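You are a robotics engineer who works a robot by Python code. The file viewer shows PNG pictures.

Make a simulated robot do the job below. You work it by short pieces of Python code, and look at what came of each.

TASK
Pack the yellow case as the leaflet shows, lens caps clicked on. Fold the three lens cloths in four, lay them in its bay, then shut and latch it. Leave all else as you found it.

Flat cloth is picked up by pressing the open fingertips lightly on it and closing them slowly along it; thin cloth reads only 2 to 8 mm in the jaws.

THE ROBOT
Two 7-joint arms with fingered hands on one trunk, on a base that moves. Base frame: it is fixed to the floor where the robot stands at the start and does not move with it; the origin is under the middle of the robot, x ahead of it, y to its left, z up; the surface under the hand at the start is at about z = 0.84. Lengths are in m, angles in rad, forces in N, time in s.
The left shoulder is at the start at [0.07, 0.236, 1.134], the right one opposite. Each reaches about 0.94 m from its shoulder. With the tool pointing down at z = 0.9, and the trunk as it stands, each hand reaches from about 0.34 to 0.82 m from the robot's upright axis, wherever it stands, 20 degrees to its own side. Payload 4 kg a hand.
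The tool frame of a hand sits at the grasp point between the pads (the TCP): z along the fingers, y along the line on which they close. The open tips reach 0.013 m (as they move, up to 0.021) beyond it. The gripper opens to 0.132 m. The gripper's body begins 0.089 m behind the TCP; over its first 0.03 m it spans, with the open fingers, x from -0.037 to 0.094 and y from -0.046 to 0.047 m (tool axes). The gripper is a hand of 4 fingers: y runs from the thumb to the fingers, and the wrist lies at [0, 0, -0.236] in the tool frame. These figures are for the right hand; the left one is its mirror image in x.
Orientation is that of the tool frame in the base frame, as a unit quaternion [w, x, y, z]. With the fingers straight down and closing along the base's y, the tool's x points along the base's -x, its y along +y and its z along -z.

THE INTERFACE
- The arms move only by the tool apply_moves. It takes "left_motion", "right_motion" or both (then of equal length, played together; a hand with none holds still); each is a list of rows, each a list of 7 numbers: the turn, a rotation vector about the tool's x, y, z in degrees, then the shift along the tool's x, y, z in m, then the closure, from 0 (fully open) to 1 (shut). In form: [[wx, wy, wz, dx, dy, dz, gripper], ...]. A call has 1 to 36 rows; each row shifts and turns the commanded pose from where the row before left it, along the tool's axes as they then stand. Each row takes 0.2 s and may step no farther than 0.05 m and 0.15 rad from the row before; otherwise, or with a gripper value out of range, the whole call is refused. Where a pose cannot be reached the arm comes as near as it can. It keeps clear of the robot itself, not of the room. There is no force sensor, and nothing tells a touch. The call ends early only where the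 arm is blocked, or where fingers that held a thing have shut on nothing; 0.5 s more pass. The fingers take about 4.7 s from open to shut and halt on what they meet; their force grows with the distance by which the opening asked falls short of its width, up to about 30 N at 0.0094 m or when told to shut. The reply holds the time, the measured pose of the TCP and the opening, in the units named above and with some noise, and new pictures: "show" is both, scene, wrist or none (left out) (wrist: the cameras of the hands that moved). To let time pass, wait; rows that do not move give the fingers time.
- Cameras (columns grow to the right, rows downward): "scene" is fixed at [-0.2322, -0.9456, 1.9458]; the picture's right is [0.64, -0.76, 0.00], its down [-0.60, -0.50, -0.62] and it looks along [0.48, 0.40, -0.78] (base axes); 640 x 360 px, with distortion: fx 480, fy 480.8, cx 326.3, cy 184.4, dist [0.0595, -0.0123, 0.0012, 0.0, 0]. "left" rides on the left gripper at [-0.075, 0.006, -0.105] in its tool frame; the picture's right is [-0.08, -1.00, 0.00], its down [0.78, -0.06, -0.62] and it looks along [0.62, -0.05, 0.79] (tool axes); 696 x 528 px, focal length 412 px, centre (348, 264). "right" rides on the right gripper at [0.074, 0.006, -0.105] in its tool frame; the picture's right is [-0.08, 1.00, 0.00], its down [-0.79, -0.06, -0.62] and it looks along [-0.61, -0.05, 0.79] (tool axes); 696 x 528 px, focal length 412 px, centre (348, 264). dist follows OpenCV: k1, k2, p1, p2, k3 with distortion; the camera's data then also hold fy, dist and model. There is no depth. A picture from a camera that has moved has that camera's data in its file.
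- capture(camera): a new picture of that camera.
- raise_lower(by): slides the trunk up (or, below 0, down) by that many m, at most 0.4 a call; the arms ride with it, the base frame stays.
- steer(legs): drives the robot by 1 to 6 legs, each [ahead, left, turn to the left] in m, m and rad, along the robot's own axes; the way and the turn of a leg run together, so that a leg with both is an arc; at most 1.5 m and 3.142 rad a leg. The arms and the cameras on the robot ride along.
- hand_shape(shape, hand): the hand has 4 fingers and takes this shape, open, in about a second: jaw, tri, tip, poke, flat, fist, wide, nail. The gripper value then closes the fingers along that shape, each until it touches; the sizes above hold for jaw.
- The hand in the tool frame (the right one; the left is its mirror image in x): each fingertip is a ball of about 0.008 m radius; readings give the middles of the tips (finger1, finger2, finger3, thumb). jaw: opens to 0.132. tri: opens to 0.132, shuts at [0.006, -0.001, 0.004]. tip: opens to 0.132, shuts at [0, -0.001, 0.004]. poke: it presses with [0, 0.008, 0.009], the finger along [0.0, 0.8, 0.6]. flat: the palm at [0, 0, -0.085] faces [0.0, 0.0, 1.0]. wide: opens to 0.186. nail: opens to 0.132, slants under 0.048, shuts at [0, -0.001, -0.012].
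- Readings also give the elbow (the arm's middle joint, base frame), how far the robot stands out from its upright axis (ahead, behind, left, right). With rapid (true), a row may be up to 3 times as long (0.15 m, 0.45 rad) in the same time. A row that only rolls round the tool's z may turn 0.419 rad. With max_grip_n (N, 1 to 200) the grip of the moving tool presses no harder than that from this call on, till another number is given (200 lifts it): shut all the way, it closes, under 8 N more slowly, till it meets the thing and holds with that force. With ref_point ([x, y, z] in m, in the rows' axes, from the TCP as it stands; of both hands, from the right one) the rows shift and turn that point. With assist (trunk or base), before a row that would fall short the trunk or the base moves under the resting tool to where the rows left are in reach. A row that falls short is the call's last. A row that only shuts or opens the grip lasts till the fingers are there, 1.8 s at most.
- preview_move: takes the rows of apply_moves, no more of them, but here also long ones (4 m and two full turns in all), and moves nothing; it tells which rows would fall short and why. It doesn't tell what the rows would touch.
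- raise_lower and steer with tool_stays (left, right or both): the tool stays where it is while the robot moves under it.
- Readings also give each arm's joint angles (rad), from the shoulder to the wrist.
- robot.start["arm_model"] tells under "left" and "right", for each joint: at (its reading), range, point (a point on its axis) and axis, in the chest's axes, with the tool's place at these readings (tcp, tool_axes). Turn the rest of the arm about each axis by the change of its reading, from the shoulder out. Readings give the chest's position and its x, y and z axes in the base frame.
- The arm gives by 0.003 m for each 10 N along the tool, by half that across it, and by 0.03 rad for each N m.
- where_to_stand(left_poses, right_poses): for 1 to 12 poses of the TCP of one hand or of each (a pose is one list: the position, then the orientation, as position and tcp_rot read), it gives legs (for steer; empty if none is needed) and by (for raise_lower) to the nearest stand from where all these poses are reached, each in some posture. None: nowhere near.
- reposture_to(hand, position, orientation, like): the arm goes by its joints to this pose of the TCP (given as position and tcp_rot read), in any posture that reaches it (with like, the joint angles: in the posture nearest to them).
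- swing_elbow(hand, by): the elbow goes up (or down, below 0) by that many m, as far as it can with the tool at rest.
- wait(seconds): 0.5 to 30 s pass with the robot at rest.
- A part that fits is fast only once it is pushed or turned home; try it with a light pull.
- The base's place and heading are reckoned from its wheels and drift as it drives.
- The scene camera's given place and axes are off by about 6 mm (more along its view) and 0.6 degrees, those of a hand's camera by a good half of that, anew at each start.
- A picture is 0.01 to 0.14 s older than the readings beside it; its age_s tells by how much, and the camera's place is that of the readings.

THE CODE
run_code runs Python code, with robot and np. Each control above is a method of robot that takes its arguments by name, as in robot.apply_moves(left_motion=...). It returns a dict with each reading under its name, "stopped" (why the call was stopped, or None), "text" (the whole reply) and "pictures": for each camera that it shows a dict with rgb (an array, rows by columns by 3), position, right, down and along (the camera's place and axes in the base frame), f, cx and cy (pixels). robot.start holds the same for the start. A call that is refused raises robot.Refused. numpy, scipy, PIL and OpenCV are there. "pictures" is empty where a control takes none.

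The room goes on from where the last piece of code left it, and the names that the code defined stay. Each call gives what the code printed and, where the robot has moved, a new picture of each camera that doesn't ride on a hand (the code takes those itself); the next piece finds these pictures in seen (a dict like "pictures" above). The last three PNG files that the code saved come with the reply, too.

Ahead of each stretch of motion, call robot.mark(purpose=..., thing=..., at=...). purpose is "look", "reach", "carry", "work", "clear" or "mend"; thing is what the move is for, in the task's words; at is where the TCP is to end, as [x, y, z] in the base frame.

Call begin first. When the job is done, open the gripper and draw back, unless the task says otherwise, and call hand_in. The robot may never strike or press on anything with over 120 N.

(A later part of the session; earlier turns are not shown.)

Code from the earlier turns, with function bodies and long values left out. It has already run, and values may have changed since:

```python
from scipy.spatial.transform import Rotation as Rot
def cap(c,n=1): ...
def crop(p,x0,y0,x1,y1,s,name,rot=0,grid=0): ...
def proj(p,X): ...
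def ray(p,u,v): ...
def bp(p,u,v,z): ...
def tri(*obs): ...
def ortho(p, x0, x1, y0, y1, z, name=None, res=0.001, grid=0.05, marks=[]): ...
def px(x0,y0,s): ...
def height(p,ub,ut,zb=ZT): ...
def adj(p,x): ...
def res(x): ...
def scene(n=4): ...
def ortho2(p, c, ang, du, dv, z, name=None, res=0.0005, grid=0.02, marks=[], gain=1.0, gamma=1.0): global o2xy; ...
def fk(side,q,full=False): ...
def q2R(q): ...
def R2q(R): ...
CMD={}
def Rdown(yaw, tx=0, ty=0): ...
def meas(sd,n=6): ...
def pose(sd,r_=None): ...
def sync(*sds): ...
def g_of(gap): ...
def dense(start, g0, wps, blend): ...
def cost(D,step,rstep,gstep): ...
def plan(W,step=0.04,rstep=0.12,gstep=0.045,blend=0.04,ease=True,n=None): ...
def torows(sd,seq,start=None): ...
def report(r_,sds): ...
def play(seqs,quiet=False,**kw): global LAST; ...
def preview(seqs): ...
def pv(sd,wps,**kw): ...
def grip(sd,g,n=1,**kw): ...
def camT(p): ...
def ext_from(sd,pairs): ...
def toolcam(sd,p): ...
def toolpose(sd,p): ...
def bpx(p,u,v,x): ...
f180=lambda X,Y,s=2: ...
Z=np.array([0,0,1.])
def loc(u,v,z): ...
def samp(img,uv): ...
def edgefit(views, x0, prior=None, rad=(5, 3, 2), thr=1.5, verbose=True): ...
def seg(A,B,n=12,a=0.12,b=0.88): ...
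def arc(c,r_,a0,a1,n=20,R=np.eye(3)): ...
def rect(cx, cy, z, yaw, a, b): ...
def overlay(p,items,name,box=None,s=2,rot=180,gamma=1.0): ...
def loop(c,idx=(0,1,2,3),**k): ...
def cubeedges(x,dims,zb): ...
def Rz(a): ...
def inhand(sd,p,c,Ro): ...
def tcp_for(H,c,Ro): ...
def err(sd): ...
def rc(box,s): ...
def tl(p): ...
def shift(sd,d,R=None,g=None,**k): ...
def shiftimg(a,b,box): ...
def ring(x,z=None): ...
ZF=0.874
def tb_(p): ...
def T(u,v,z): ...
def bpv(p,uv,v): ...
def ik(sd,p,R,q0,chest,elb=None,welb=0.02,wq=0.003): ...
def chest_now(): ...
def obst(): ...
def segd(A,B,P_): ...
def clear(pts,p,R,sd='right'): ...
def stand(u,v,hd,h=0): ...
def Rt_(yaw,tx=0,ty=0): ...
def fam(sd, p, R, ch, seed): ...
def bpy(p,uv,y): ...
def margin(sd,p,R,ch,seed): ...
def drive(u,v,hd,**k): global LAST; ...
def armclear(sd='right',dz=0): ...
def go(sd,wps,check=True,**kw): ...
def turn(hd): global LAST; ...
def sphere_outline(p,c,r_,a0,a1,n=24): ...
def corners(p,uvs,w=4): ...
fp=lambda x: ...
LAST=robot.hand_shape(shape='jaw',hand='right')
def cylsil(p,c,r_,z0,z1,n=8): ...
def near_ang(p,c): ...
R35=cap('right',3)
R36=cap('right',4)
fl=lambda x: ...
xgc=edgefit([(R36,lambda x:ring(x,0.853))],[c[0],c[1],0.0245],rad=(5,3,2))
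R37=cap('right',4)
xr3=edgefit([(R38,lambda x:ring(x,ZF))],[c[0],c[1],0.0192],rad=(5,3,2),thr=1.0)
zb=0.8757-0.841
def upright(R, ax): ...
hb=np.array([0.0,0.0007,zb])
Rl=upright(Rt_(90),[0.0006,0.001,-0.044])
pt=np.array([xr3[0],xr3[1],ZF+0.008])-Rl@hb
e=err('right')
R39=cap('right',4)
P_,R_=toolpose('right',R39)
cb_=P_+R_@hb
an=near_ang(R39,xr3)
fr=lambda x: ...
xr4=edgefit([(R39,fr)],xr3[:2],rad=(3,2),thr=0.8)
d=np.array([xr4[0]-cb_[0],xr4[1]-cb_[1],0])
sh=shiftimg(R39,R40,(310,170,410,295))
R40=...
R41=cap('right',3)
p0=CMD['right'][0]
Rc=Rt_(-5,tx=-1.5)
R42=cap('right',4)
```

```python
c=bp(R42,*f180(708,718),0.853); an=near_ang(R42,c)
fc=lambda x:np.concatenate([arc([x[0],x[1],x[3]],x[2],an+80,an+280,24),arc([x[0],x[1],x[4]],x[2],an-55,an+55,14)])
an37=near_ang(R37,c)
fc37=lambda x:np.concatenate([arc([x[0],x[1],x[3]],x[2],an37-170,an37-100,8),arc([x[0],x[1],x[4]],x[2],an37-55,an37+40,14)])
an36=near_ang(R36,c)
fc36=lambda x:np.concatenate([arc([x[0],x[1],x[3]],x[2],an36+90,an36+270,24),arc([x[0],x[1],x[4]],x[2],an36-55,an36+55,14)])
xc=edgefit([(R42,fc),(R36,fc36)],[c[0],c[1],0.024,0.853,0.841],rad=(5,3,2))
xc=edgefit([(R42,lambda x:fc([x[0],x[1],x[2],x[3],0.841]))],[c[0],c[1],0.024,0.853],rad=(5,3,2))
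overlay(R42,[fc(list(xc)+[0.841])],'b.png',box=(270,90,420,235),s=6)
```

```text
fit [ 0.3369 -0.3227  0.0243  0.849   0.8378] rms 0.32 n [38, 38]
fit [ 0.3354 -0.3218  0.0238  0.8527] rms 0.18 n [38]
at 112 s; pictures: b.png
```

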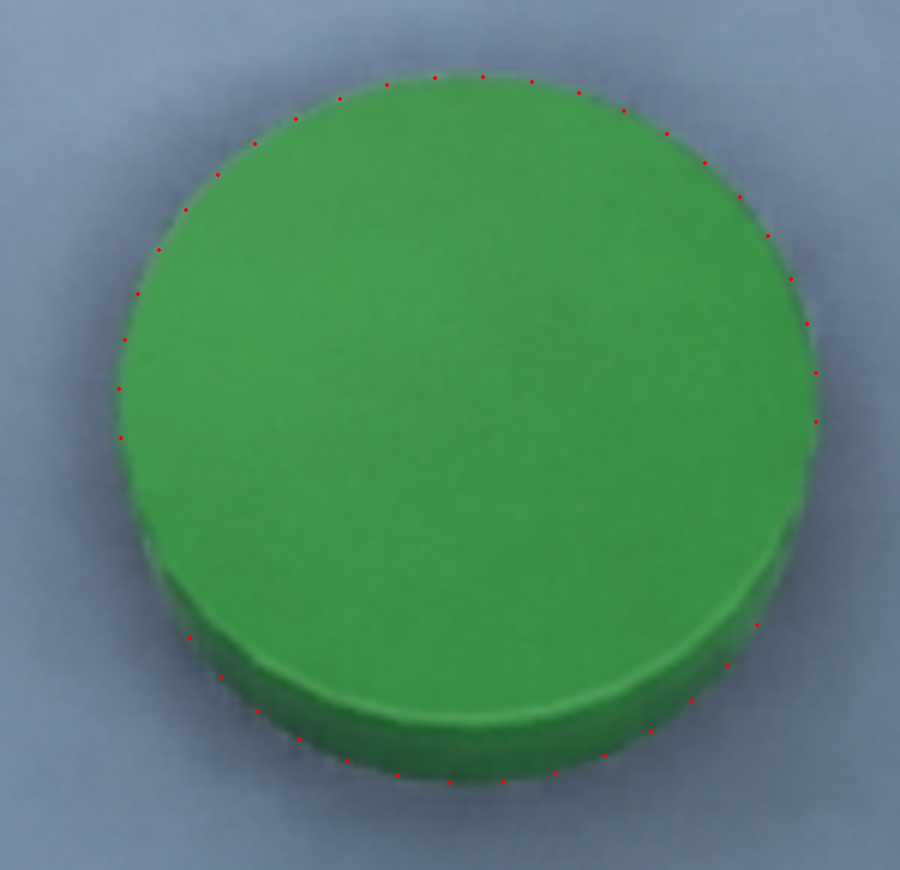

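```python
cc=np.array([0.3360,-0.3222,0.849]); tc=cc-Rc@np.array([0,0.0005,0.0045]); print(tc)
e0=err('right')
go('right',[(tc-e0+[0,0,0.008],Rc,g_of(0.060)),(tc-e0+[0,0,-0.001],Rc,g_of(0.058))],step=0.015,blend=0.001)
R43=cap('right',4); crop(R43,0,0,696,528,2,'a.png',rot=180); print(LAST['right_fingertips'])
c=bp(R43,*f180(690,590),0.853)
```

```text
[ 0.3357 -0.3228  0.8535]
right at [ 0.3359 -0.3234  0.8563] err mm [ 0.8 -0.5  3. ] rot err deg [ 0.44  0.01 -0.07] gap 0.058 q [-0.4, 2.103, 0.239, 2.3, -1.07, 0.229, 1.199]
t 113.0 chest [0.0472, 0.1167, 1.1338] stopped: None
[[0.0224, 0.0377, 0.0052], [0.0001, 0.0367, 0.0048], [-0.0237, 0.0381, 0.0052], [0.0001, -0.0375, 0.0024]]
at 113 s; pictures: scene, a.png
```

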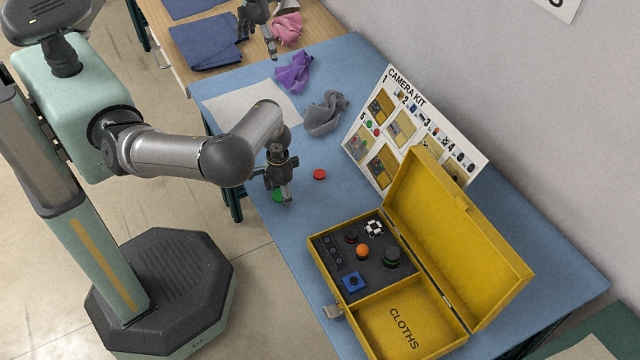

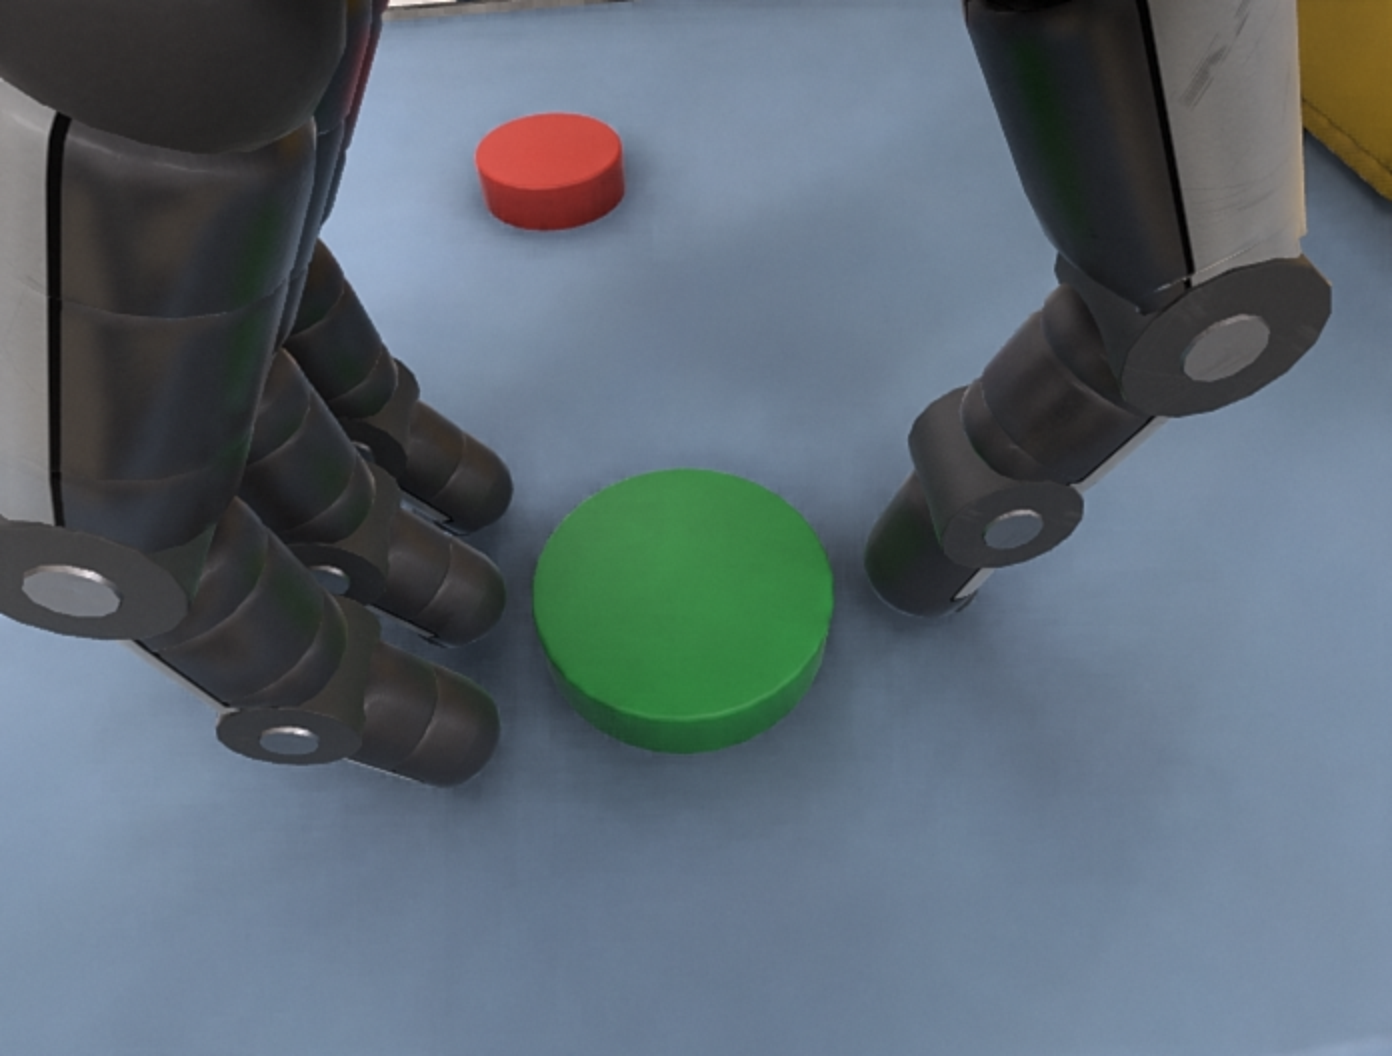

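```python
T43=toolcam('right',R43)
for zt in (0.0005,0.003):
    c=bp(T43,*f180(683,590),zt)
    f_=lambda x:np.concatenate([arc([x[0],x[1],zt],x[2],80,280,24),arc([x[0],x[1],x[3]],x[2],-55,55,14)])
    edgefit([(T43,f_)],[c[0],c[1],0.024,zt+0.012],rad=(4,3,2))
shift('right',[0,0,0.0033],g=g_of(0.052),gstep=0.1,quiet=True)
grip('right',g_of(0.018),max_grip_n=20); print(LAST['right_fingertips'])
R44=cap('right',4); crop(R44,0,0,696,528,2,'a.png',rot=180)
```

```text
fit [0.0037 0.0013 0.023  0.0193] rms 0.74 n [33]
fit [0.002  0.0012 0.0235 0.0197] rms 0.45 n [30]
right at [ 0.336  -0.3231  0.8566] err mm [ 0.9 -0.2  0. ] rot err deg [-0.03  0.   -0.07] gap 0.0377 q [-0.386, 2.094, 0.234, 2.304, -1.072, 0.23, 1.196]
t 115.0 chest [0.048, 0.1157, 1.1335] stopped: None
[[0.0223, 0.0231, 0.0042], [0.0003, 0.0323, 0.0059], [-0.0231, 0.0215, 0.0035], [-0.0003, -0.027, 0.003]]
at 115 s; pictures: scene, a.png
```

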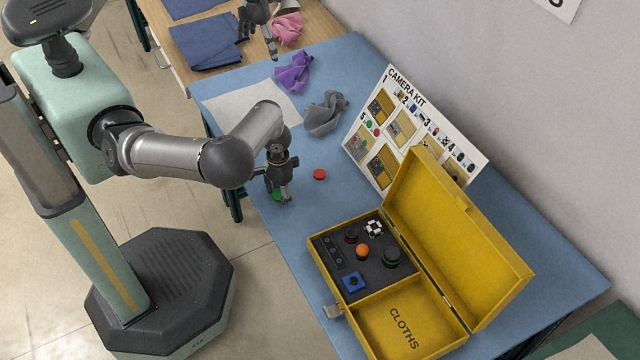

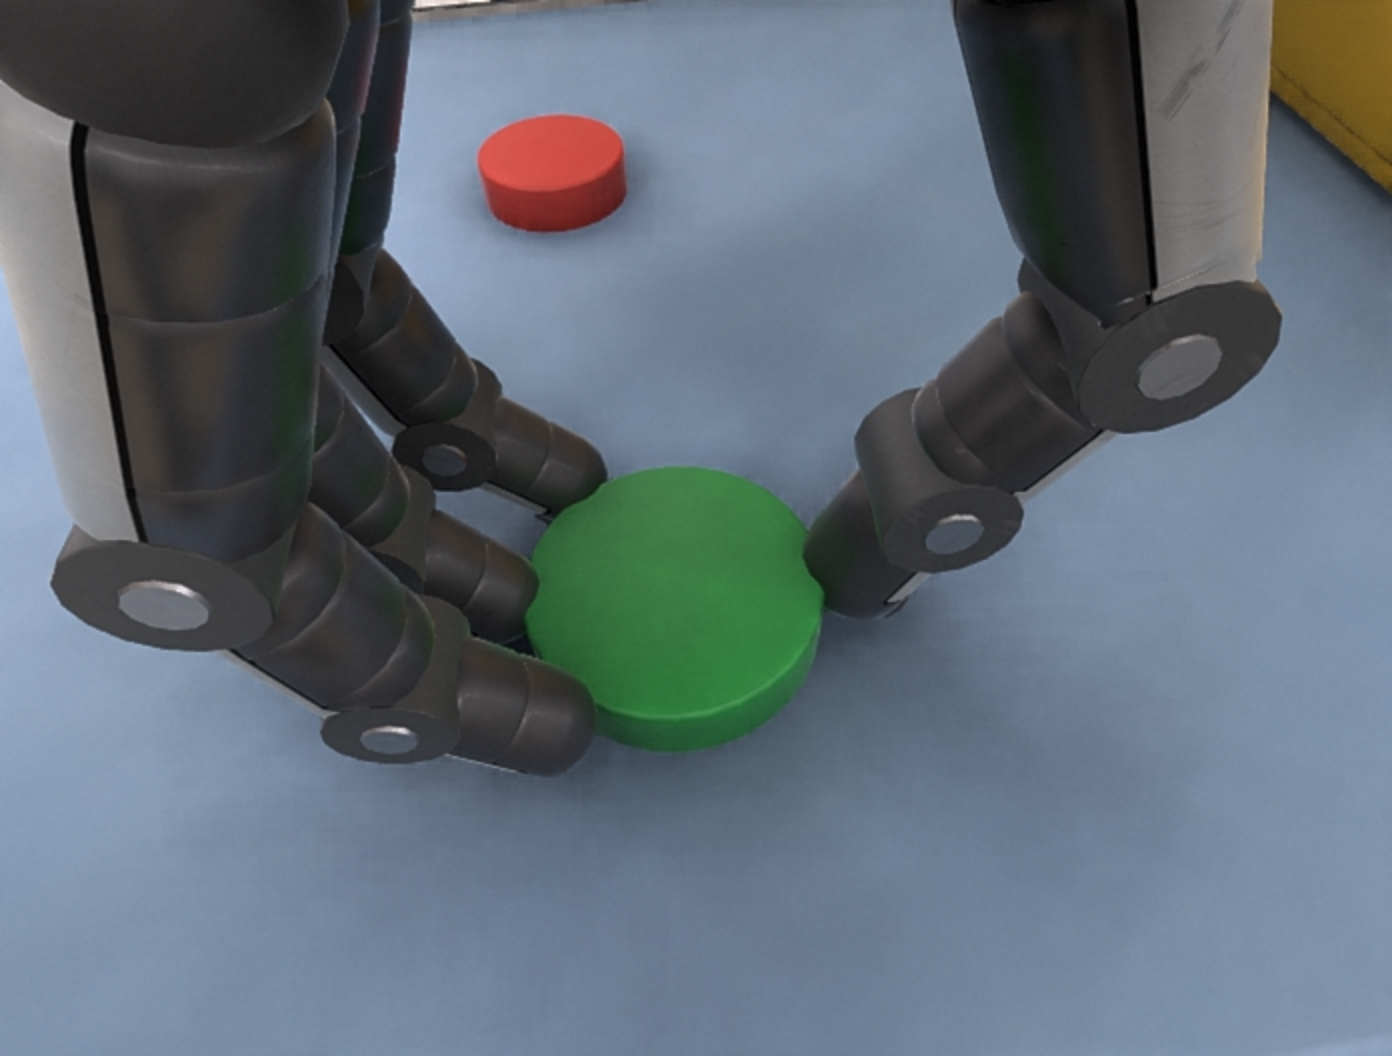

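```python
robot.mark(purpose='carry',thing='green lens cap',at=list(T(0.578,-0.526,0.925)))
shift('right',[0,0,0.02],step=0.012)
R45=cap('right',3); print(shiftimg(R44,R45,(290,150,430,300)),LAST['right_fingertips'])
crop(R45,0,0,696,528,2,'b.png',rot=180)
if LAST['right_finger_gap']>0.033:
    go('right',[(T(0.46,-0.26,0.95),None),(T(0.59,-0.495,0.985),None)])
    R46=cap('right',4); crop(R46,0,0,696,528,2,'a.png',rot=180); print(LAST['right_fingertips'])
```

```text
right at [ 0.3356 -0.3231  0.8765] err mm [ 0.5 -0.2 -0.1] rot err deg [-0.03  0.   -0.07] gap 0.0374 q [-0.325, 2.1, 0.237, 2.309, -1.105, 0.284, 1.197]
t 116.1 chest [0.048, 0.1157, 1.1336] stopped: None
[-1.06  0.12] [[0.023, 0.0224, 0.0039], [0.0003, 0.0314, 0.006], [-0.023, 0.0199, 0.0036], [-0.0001, -0.028, 0.0034]]
right at [ 0.3719 -0.6755  0.985 ] err mm [ 0.8 -0.6  0. ] rot err deg [-0.03  0.    0.04] gap 0.0374 q [-0.742, 2.384, -0.15, 0.874, -1.037, 1.117, 0.157]
t 118.7 chest [0.0484, 0.1151, 1.1339] stopped: None
[[0.023, 0.0224, 0.0039], [0.0003, 0.0314, 0.006], [-0.023, 0.0199, 0.0036], [-0.0001, -0.028, 0.0034]]
at 119 s; pictures: scene, b.png, a.png
```

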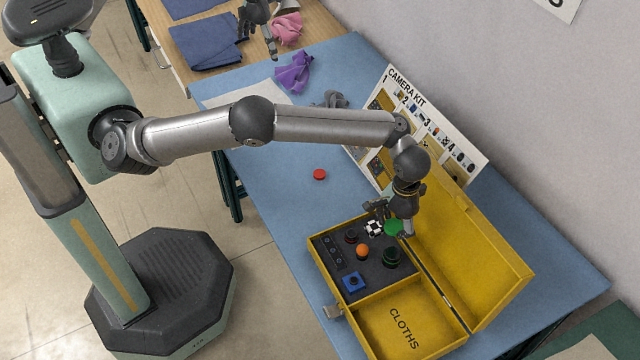

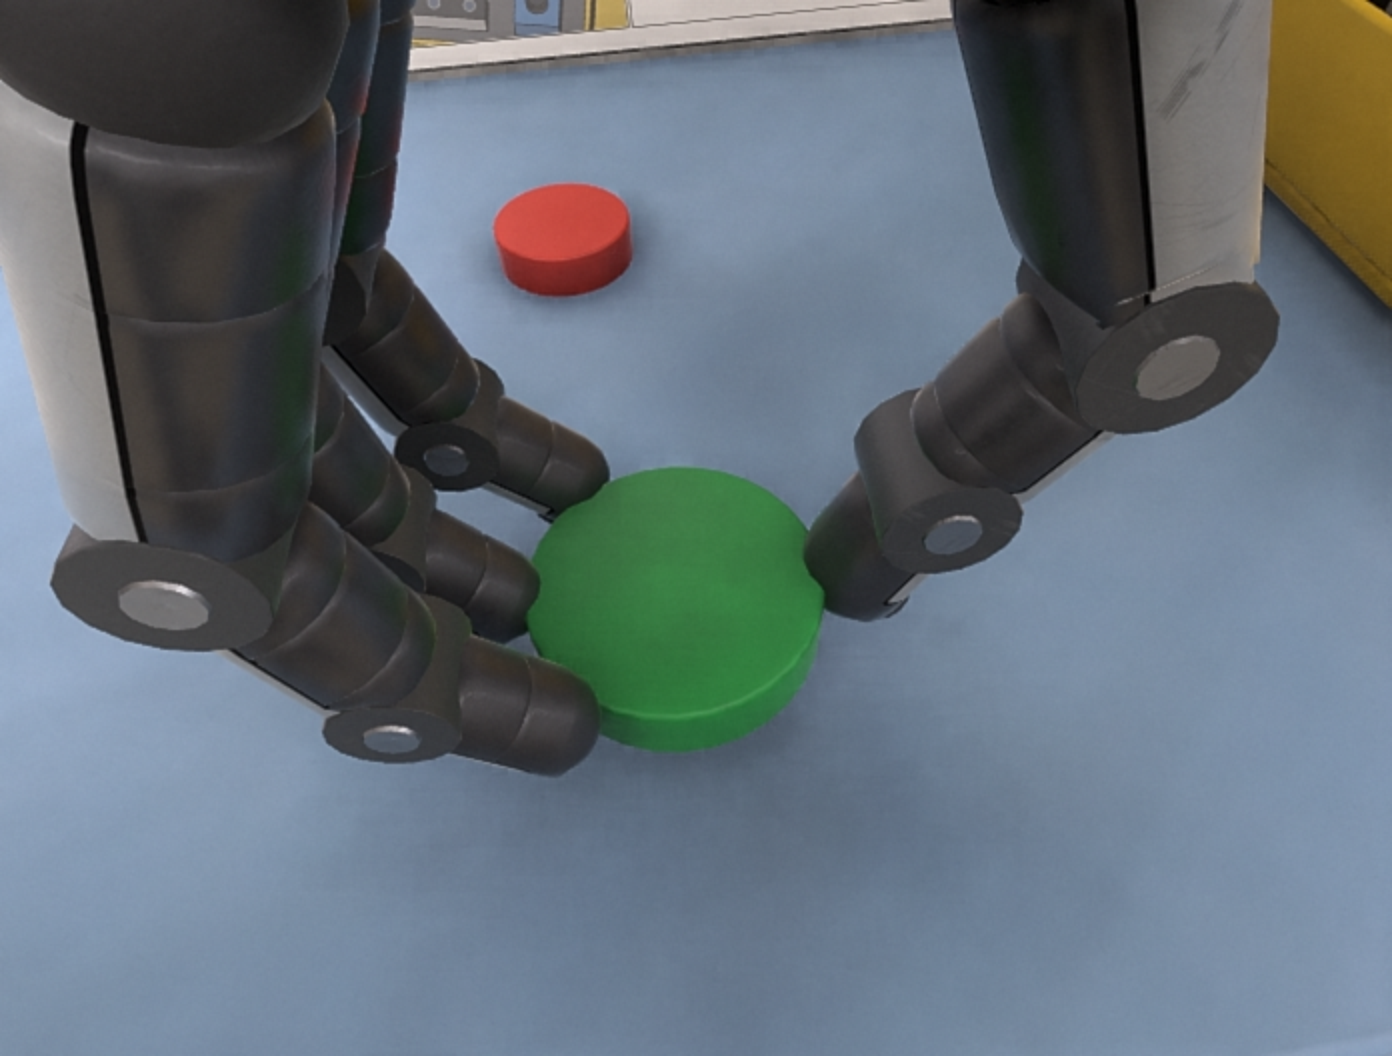

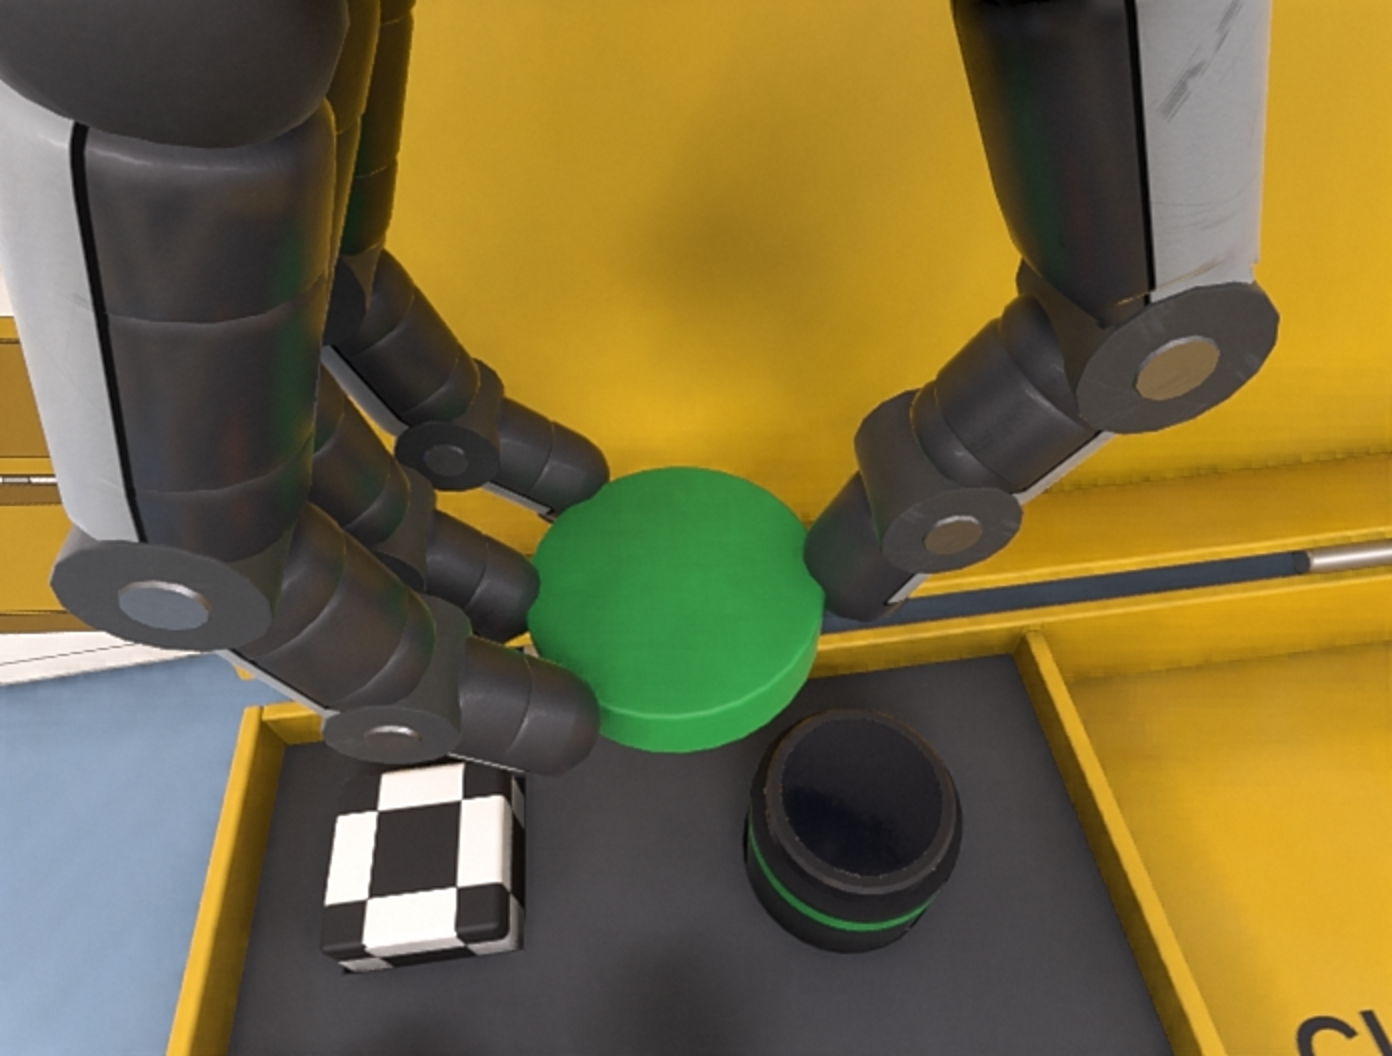

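```python
# lens model from the seated picture R35 and this one
def lensm(p,x,parts):
    an=near_ang(p,x); r_,zt,rg,zg=x[2],x[3],x[4],x[5]; L=[]
    if 'glass' in parts: L.append(arc([x[0],x[1],zt],rg,0,350,24))
    if 'ring' in parts: L.append(arc([x[0],x[1],zg],r_,an-60,an+60,16))
    if 'hole' in parts: L.append(arc([x[0],x[1],ZF],0.0243,an-50,an+50,12))
    return np.concatenate(L)
c=bp(R35,*f180(676,500),0.914); c2=bp(R46,*f180(861,795),0.914); print(c,c2)
x35=edgefit([(R35,lambda x:lensm(R35,[x[0],x[1],0.0228,x[2],x[3],x[4]],['glass','ring']))],[c[0],c[1],0.914,0.0165,0.895],prior=[1,1,0.0005,.001,.005],rad=(6,3,2),thr=0.7)
x46=edgefit([(R46,lambda x:lensm(R46,[x[0],x[1],0.0228,x[2],x35[3],x[2]-x35[2]+x35[4]],['glass','ring']))],[c2[0],c2[1],0.914],rad=(3,2),thr=0.7)
overlay(R46,[lensm(R46,[x46[0],x46[1],0.0228,x46[2],x35[3],x46[2]-x35[2]+x35[4]],['glass','ring'])],'a.png',box=(200,40,340,190),s=6,gamma=0.55)
T46=toolcam('right',R46); Rcap=Rot.from_rotvec([np.radians(1.5),0,0]).as_matrix()
f_=lambda x:np.concatenate([arc([x[0],x[1],x[2]],0.0238,150,245,14,Rcap),arc([x[0],x[1],x[2]+0.012],0.0238,-65,25,14,Rcap)])
xcap=edgefit([(T46,f_)],[0.001,0.0025,0.003],rad=(4,3,2))
overlay(T46,[f_(xcap)],'b.png',box=(270,140,450,310),s=5)
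```

```text
[ 0.3462 -0.6958  0.914 ] [ 0.3443 -0.6991  0.914 ]
fit [ 0.3469 -0.6962  0.9146  0.0171  0.8948] rms 0.61 n [38]
fit [ 0.3445 -0.6992  0.9147] rms 0.62 n [40]
fit [0.0011 0.0024 0.0037] rms 0.33 n [28]
at 119 s; pictures: a.png, b.png
```

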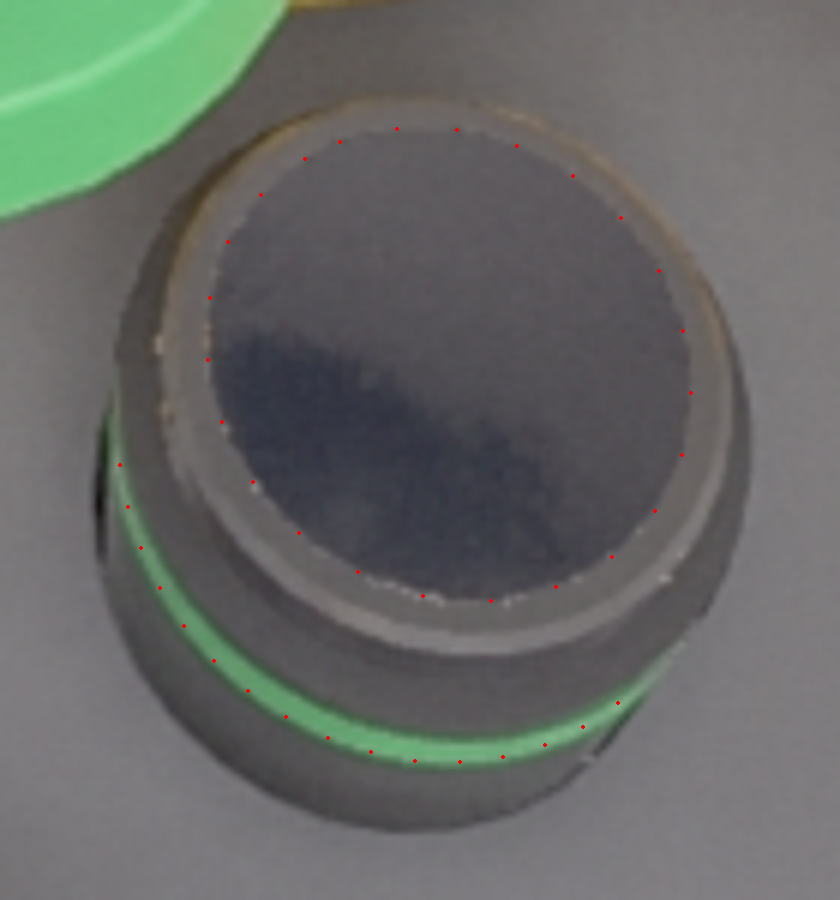

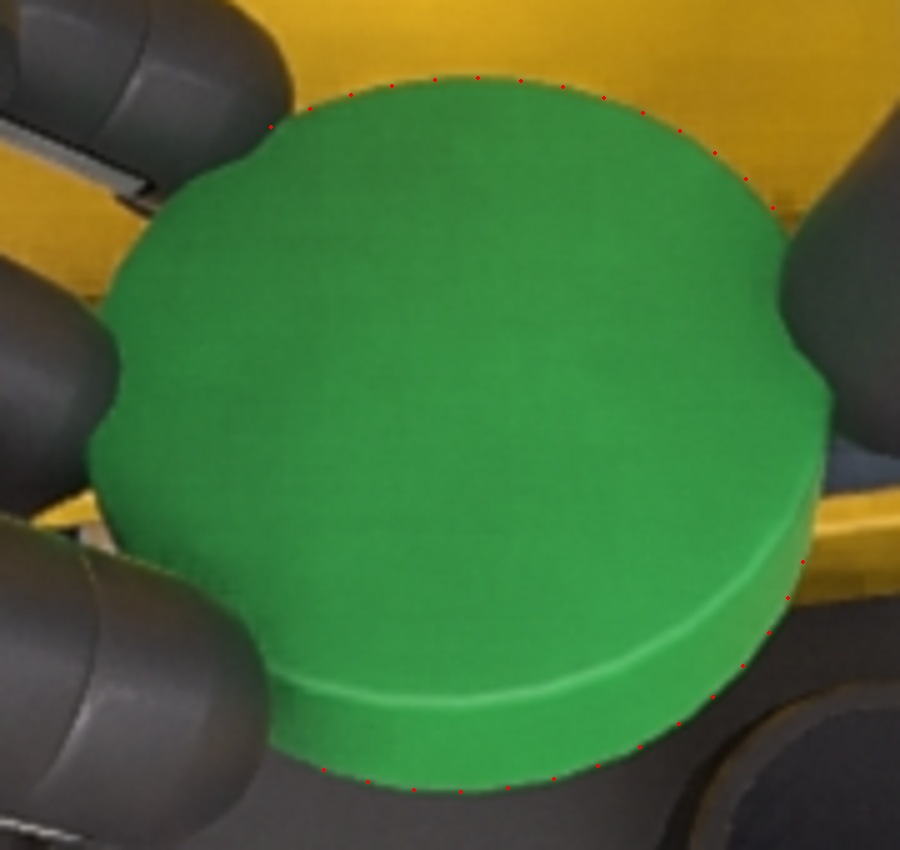

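```python
hb=np.array([0.0011,0.0021,0.0157]); Rc=CMD['right'][1]
pt=np.array([x46[0],x46[1],x46[2]+0.004])-Rc@hb; e=err('right')
go('right',[(pt-e+[0.002,0.002,0.02],Rc),(pt-e,Rc)],step=0.025,blend=0.015)
R47=cap('right',4); P_,R_=toolpose('right',R47); cb_=P_+R_@hb; print('bottom',cb_)
an=near_ang(R47,x46); zg=x46[2]-x35[2]+x35[4]
fr=lambda x:arc([x[0],x[1],zg],0.0228,an-25,an+55,16)
x47=edgefit([(R47,fr)],x46[:2],rad=(2.5,2),thr=0.8); d=np.array([x47[0]-cb_[0],x47[1]-cb_[1],0]); print(d)
overlay(R47,[fr(x47),arc(cb_,0.0238,an-25,an+60,12)],'a.png',box=(250,80,450,310),s=5,gamma=0.55)
```

```text
right at [ 0.3453 -0.7018  0.9334] err mm [ 1.8 -0.5 -0.9] rot err deg [-0.03  0.    0.15] gap 0.0368 q [-0.799, 2.286, -0.129, 0.859, -0.96, 1.049, 0.161]
t 120.0 chest [0.0484, 0.115, 1.1339] stopped: None
bottom [ 0.3457 -0.6995  0.918 ]
fit [ 0.3444 -0.6993] rms 0.26 n [16]
[-0.0013  0.0002  0.    ]
at 120 s; pictures: scene, a.png
```

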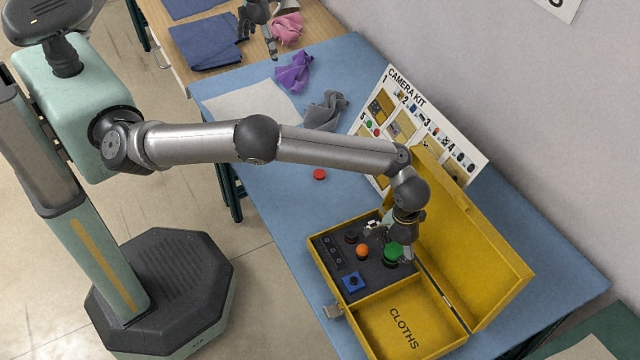

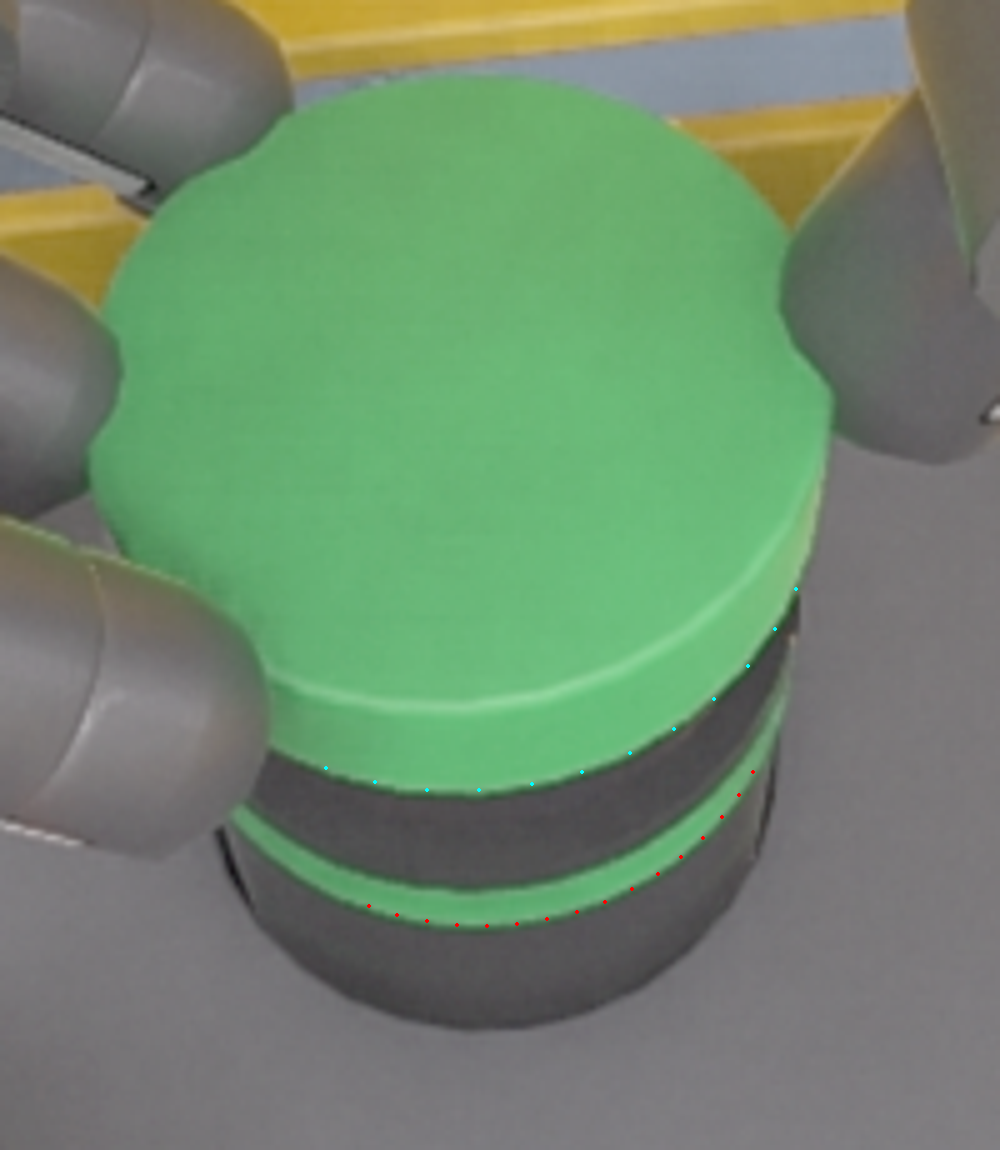

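```python
robot.mark(purpose='work',thing='green lens cap',at=list(CMD['right'][0]-[0,0,0.016]))
p0=CMD['right'][0]; d=np.array([-0.0011,0.0002,0])
go('right',[(p0+d-0.001*Z,None),(p0+d-0.0125*Z,None)],step=0.004,ease=False,blend=0.001)
R48=cap('right',4); print(shiftimg(R47,R48,(290,150,430,300)),LAST['right_fingertips'])
overlay(R48,[],'a.png',box=(250,80,450,310),s=5,gamma=0.55)
```

```text
right at [ 0.3435 -0.7017  0.9243] err mm [ 1.1 -0.6  2.5] rot err deg [ 0.06 -0.14  0.15] gap 0.0368 q [-0.805, 2.271, -0.113, 0.871, -0.951, 1.023, 0.169]
t 121.0 chest [0.0478, 0.1156, 1.1342] stopped: None
[-0.14  1.7 ] [[0.0231, 0.0222, 0.005], [0.0003, 0.0314, 0.006], [-0.023, 0.0199, 0.0036], [-0.0001, -0.028, 0.0034]]
at 121 s; pictures: scene, a.png
```

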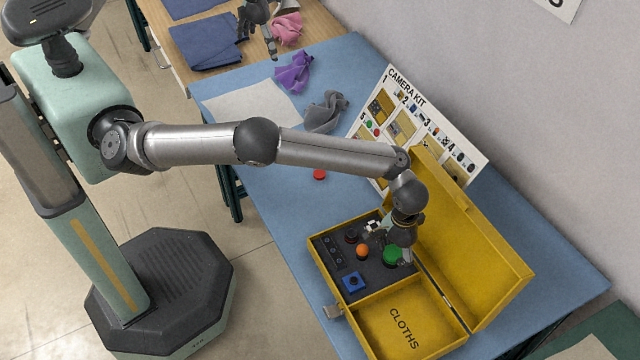

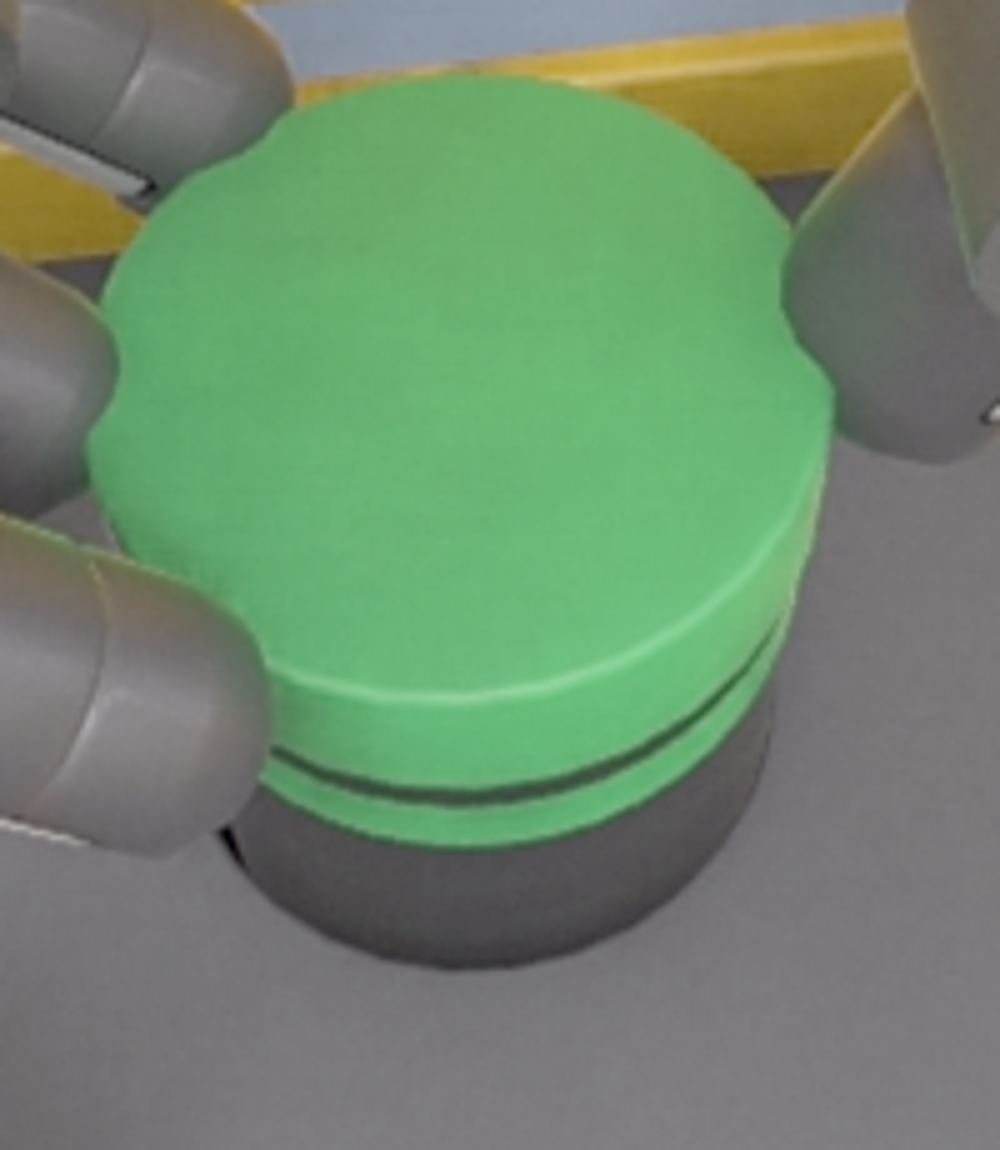

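```python
z0=pose('right')[0][2]
for i in range(2):
    shift('right',[0,0,-0.0045],step=0.0025,ease=False,check=False)
    R49=cap('right',4); print(shiftimg(R48,R49,(290,190,430,300)),LAST['right_fingertips'])
    overlay(R49,[],'ab'[i]+'.png',box=(250,80,450,310),s=5,gamma=0.55)
    if z0-pose('right')[0][2]>0.0028: break
```

```text
right at [ 0.3438 -0.7013  0.9232] err mm [ 1.4 -0.2  5.9] rot err deg [ 0.03 -0.25  0.15] gap 0.0371 q [-0.81, 2.269, -0.112, 0.869, -0.946, 1.023, 0.171]
t 121.6 chest [0.0475, 0.1165, 1.134] stopped: None
[0.47 1.17] [[0.0231, 0.0222, 0.005], [0.0, 0.0313, 0.0051], [-0.023, 0.0199, 0.0036], [-0.0001, -0.028, 0.0034]]
right at [ 0.3442 -0.701   0.9201] err mm [1.8 0.1 7.3] rot err deg [ 0.01 -0.36  0.15] gap 0.0371 q [-0.817, 2.265, -0.105, 0.867, -0.941, 1.018, 0.175]
t 122.5 chest [0.0471, 0.117, 1.1341] stopped: None
[0.02 8.43] [[0.0229, 0.0219, 0.0031], [-0.0001, 0.0304, 0.0052], [-0.0234, 0.0188, 0.0026], [-0.0001, -0.028, 0.0034]]
at 122 s; pictures: scene, a.png, b.png
```

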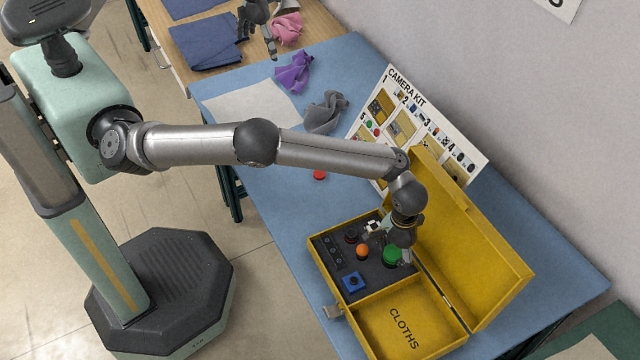

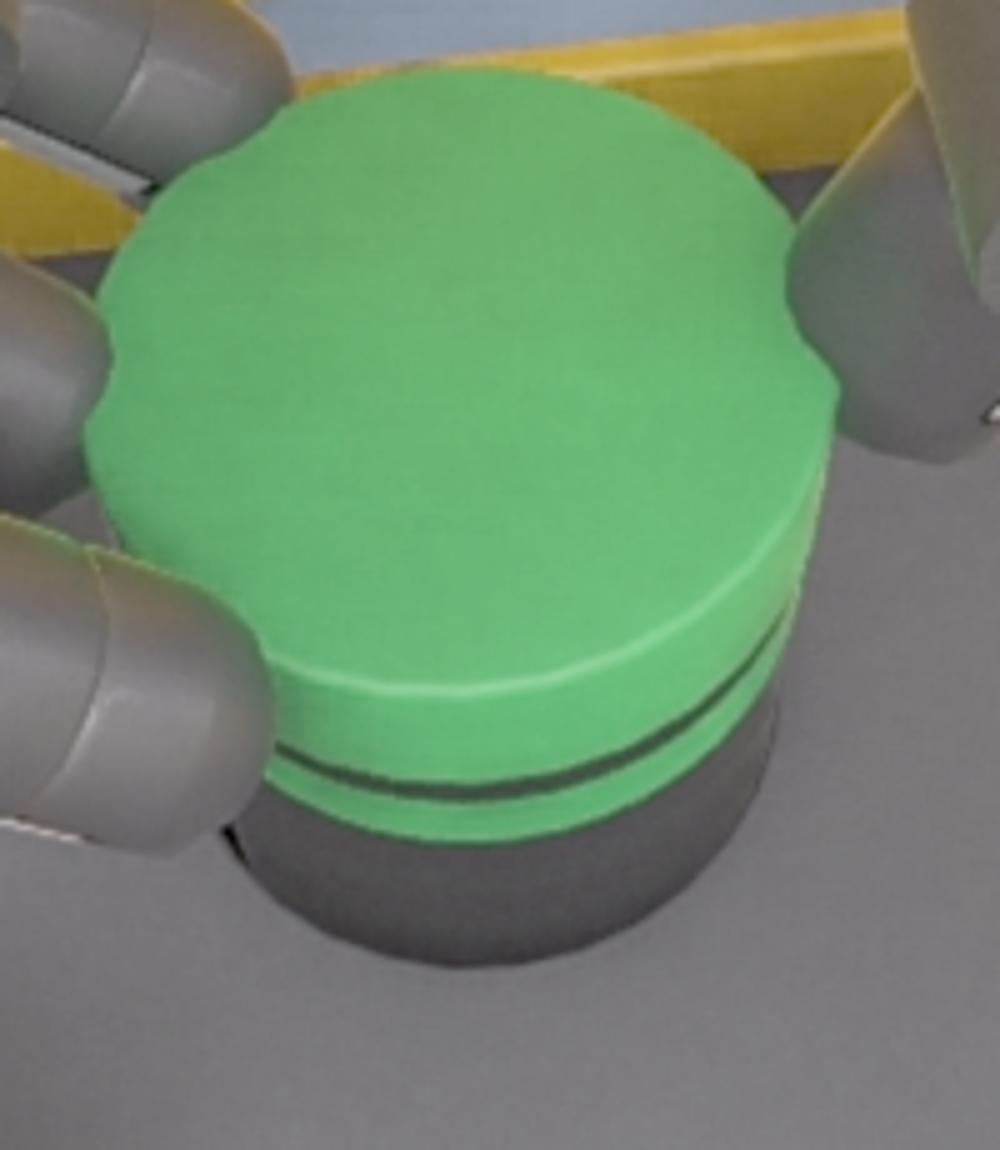

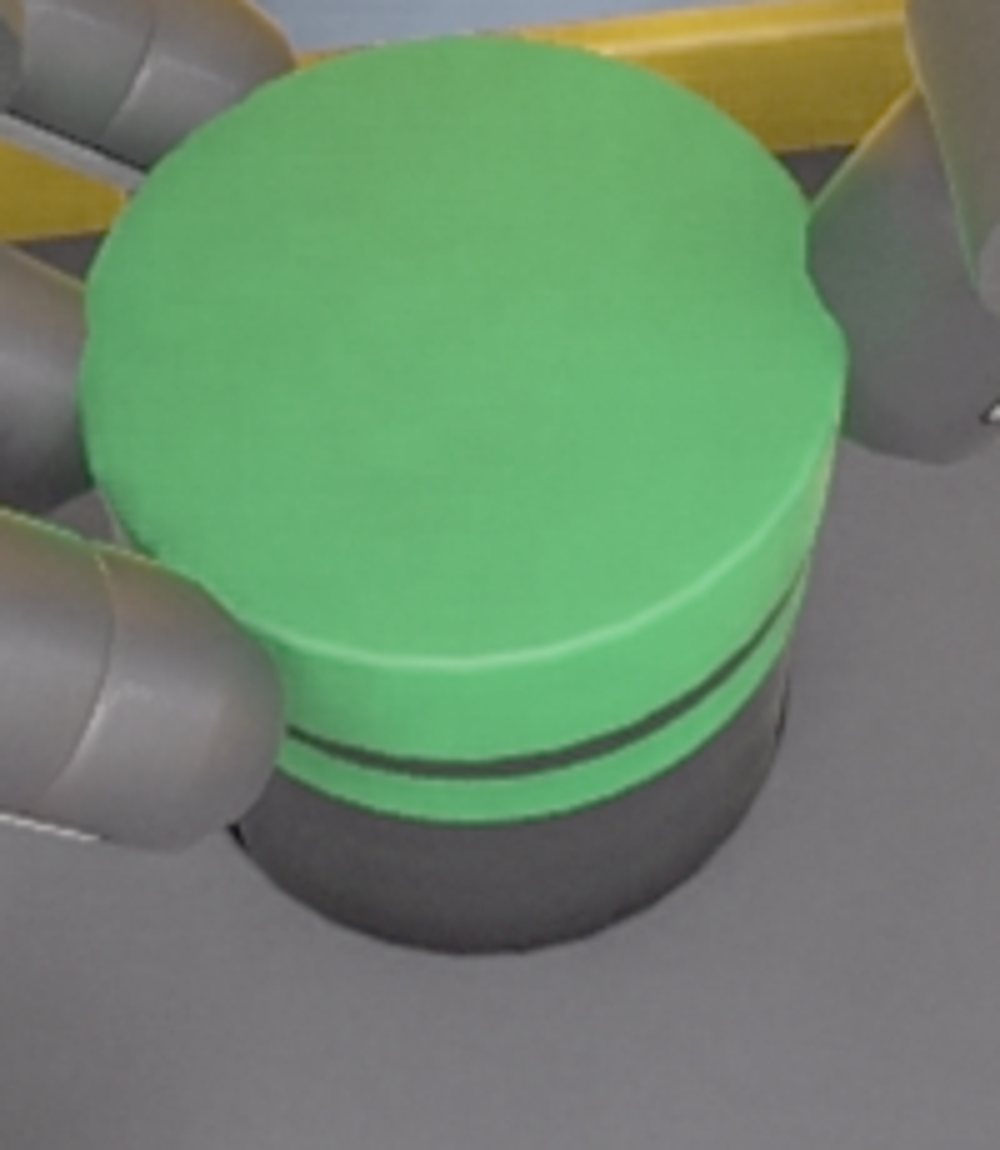

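```python
shift('right',[0,0,0.0082+0.007],step=0.005,ease=False,check=False)
R50=cap('right',4); print(LAST['right_fingertips'])
overlay(R50,[],'a.png',box=(250,80,450,310),s=5,gamma=0.55)
```

```text
right at [ 0.3434 -0.702   0.9275] err mm [ 1.  -0.9 -0.5] rot err deg [-0.05 -0.11  0.15] gap 0.0368 q [-0.796, 2.276, -0.124, 0.871, -0.953, 1.031, 0.166]
t 123.7 chest [0.0484, 0.1149, 1.1338] stopped: None
[[0.0237, 0.0222, 0.005], [-0.0003, 0.0315, 0.0047], [-0.0229, 0.0201, 0.0041], [-0.0001, -0.028, 0.0034]]
at 124 s; pictures: scene, a.png
```

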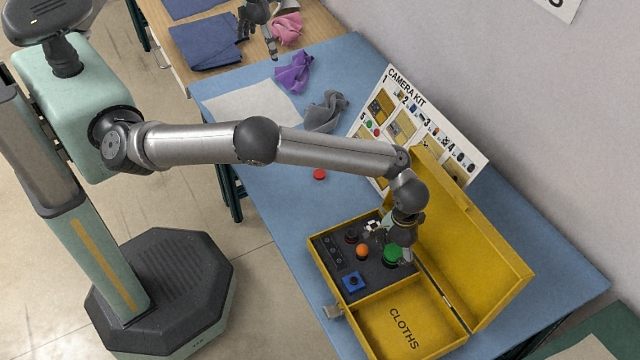

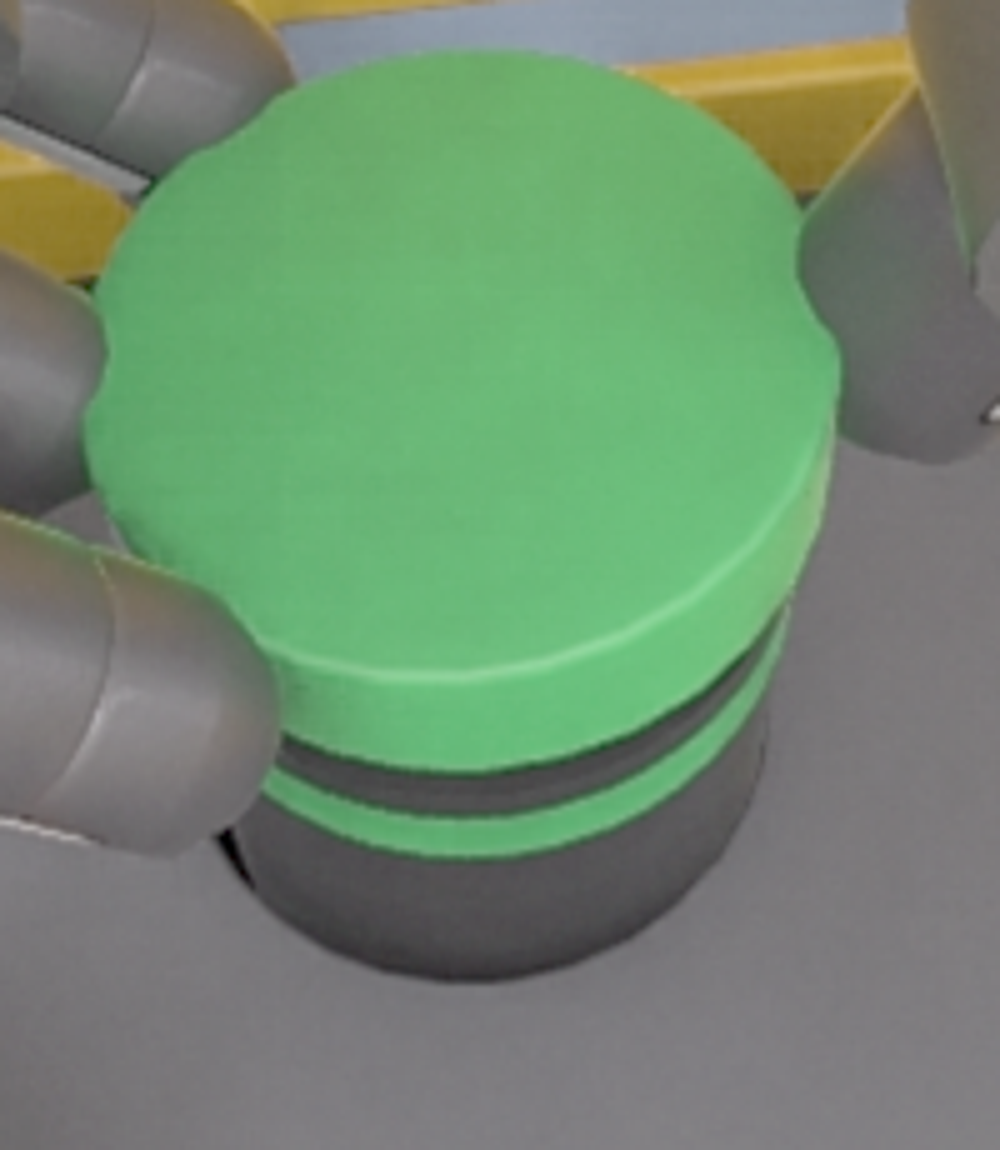

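```python
robot.mark(purpose='mend',thing='green lens cap',at=list(CMD['right'][0]))
p0=CMD['right'][0]
go('right',[(p0+[0,0,0.004],None)],step=0.004,check=False,quiet=True)
go('right',[(p0+[0,0,-0.0055],None)],step=0.004,check=False,ease=False,max_grip_n=8)
R51=cap('right',3); overlay(R51,[],'a.png',box=(250,80,450,310),s=4,gamma=0.55)
grip('right',g_of(0.056)); R52=cap('right',3); overlay(R52,[],'b.png',box=(250,80,450,310),s=4,gamma=0.55); print(LAST['right_fingertips'])
```

```text
right at [ 0.3436 -0.7018  0.9227] err mm [ 1.2 -0.7  0.2] rot err deg [-0.03  0.    0.18] gap 0.0365 q [-0.803, 2.271, -0.117, 0.874, -0.946, 1.023, 0.173]
t 125.4 chest [0.0483, 0.1149, 1.1339] stopped: None
right at [ 0.3436 -0.702   0.9224] err mm [ 1.2 -0.9 -0.1] rot err deg [-0.03  0.    0.18] gap 0.0554 q [-0.803, 2.271, -0.117, 0.876, -0.946, 1.021, 0.173]
t 126.9 chest [0.0484, 0.1147, 1.1339] stopped: None
[[0.0228, 0.0358, 0.0043], [-0.0006, 0.0359, 0.0061], [-0.023, 0.0351, 0.0046], [-0.0001, -0.0372, 0.0038]]
at 127 s; pictures: scene, a.png, b.png
```

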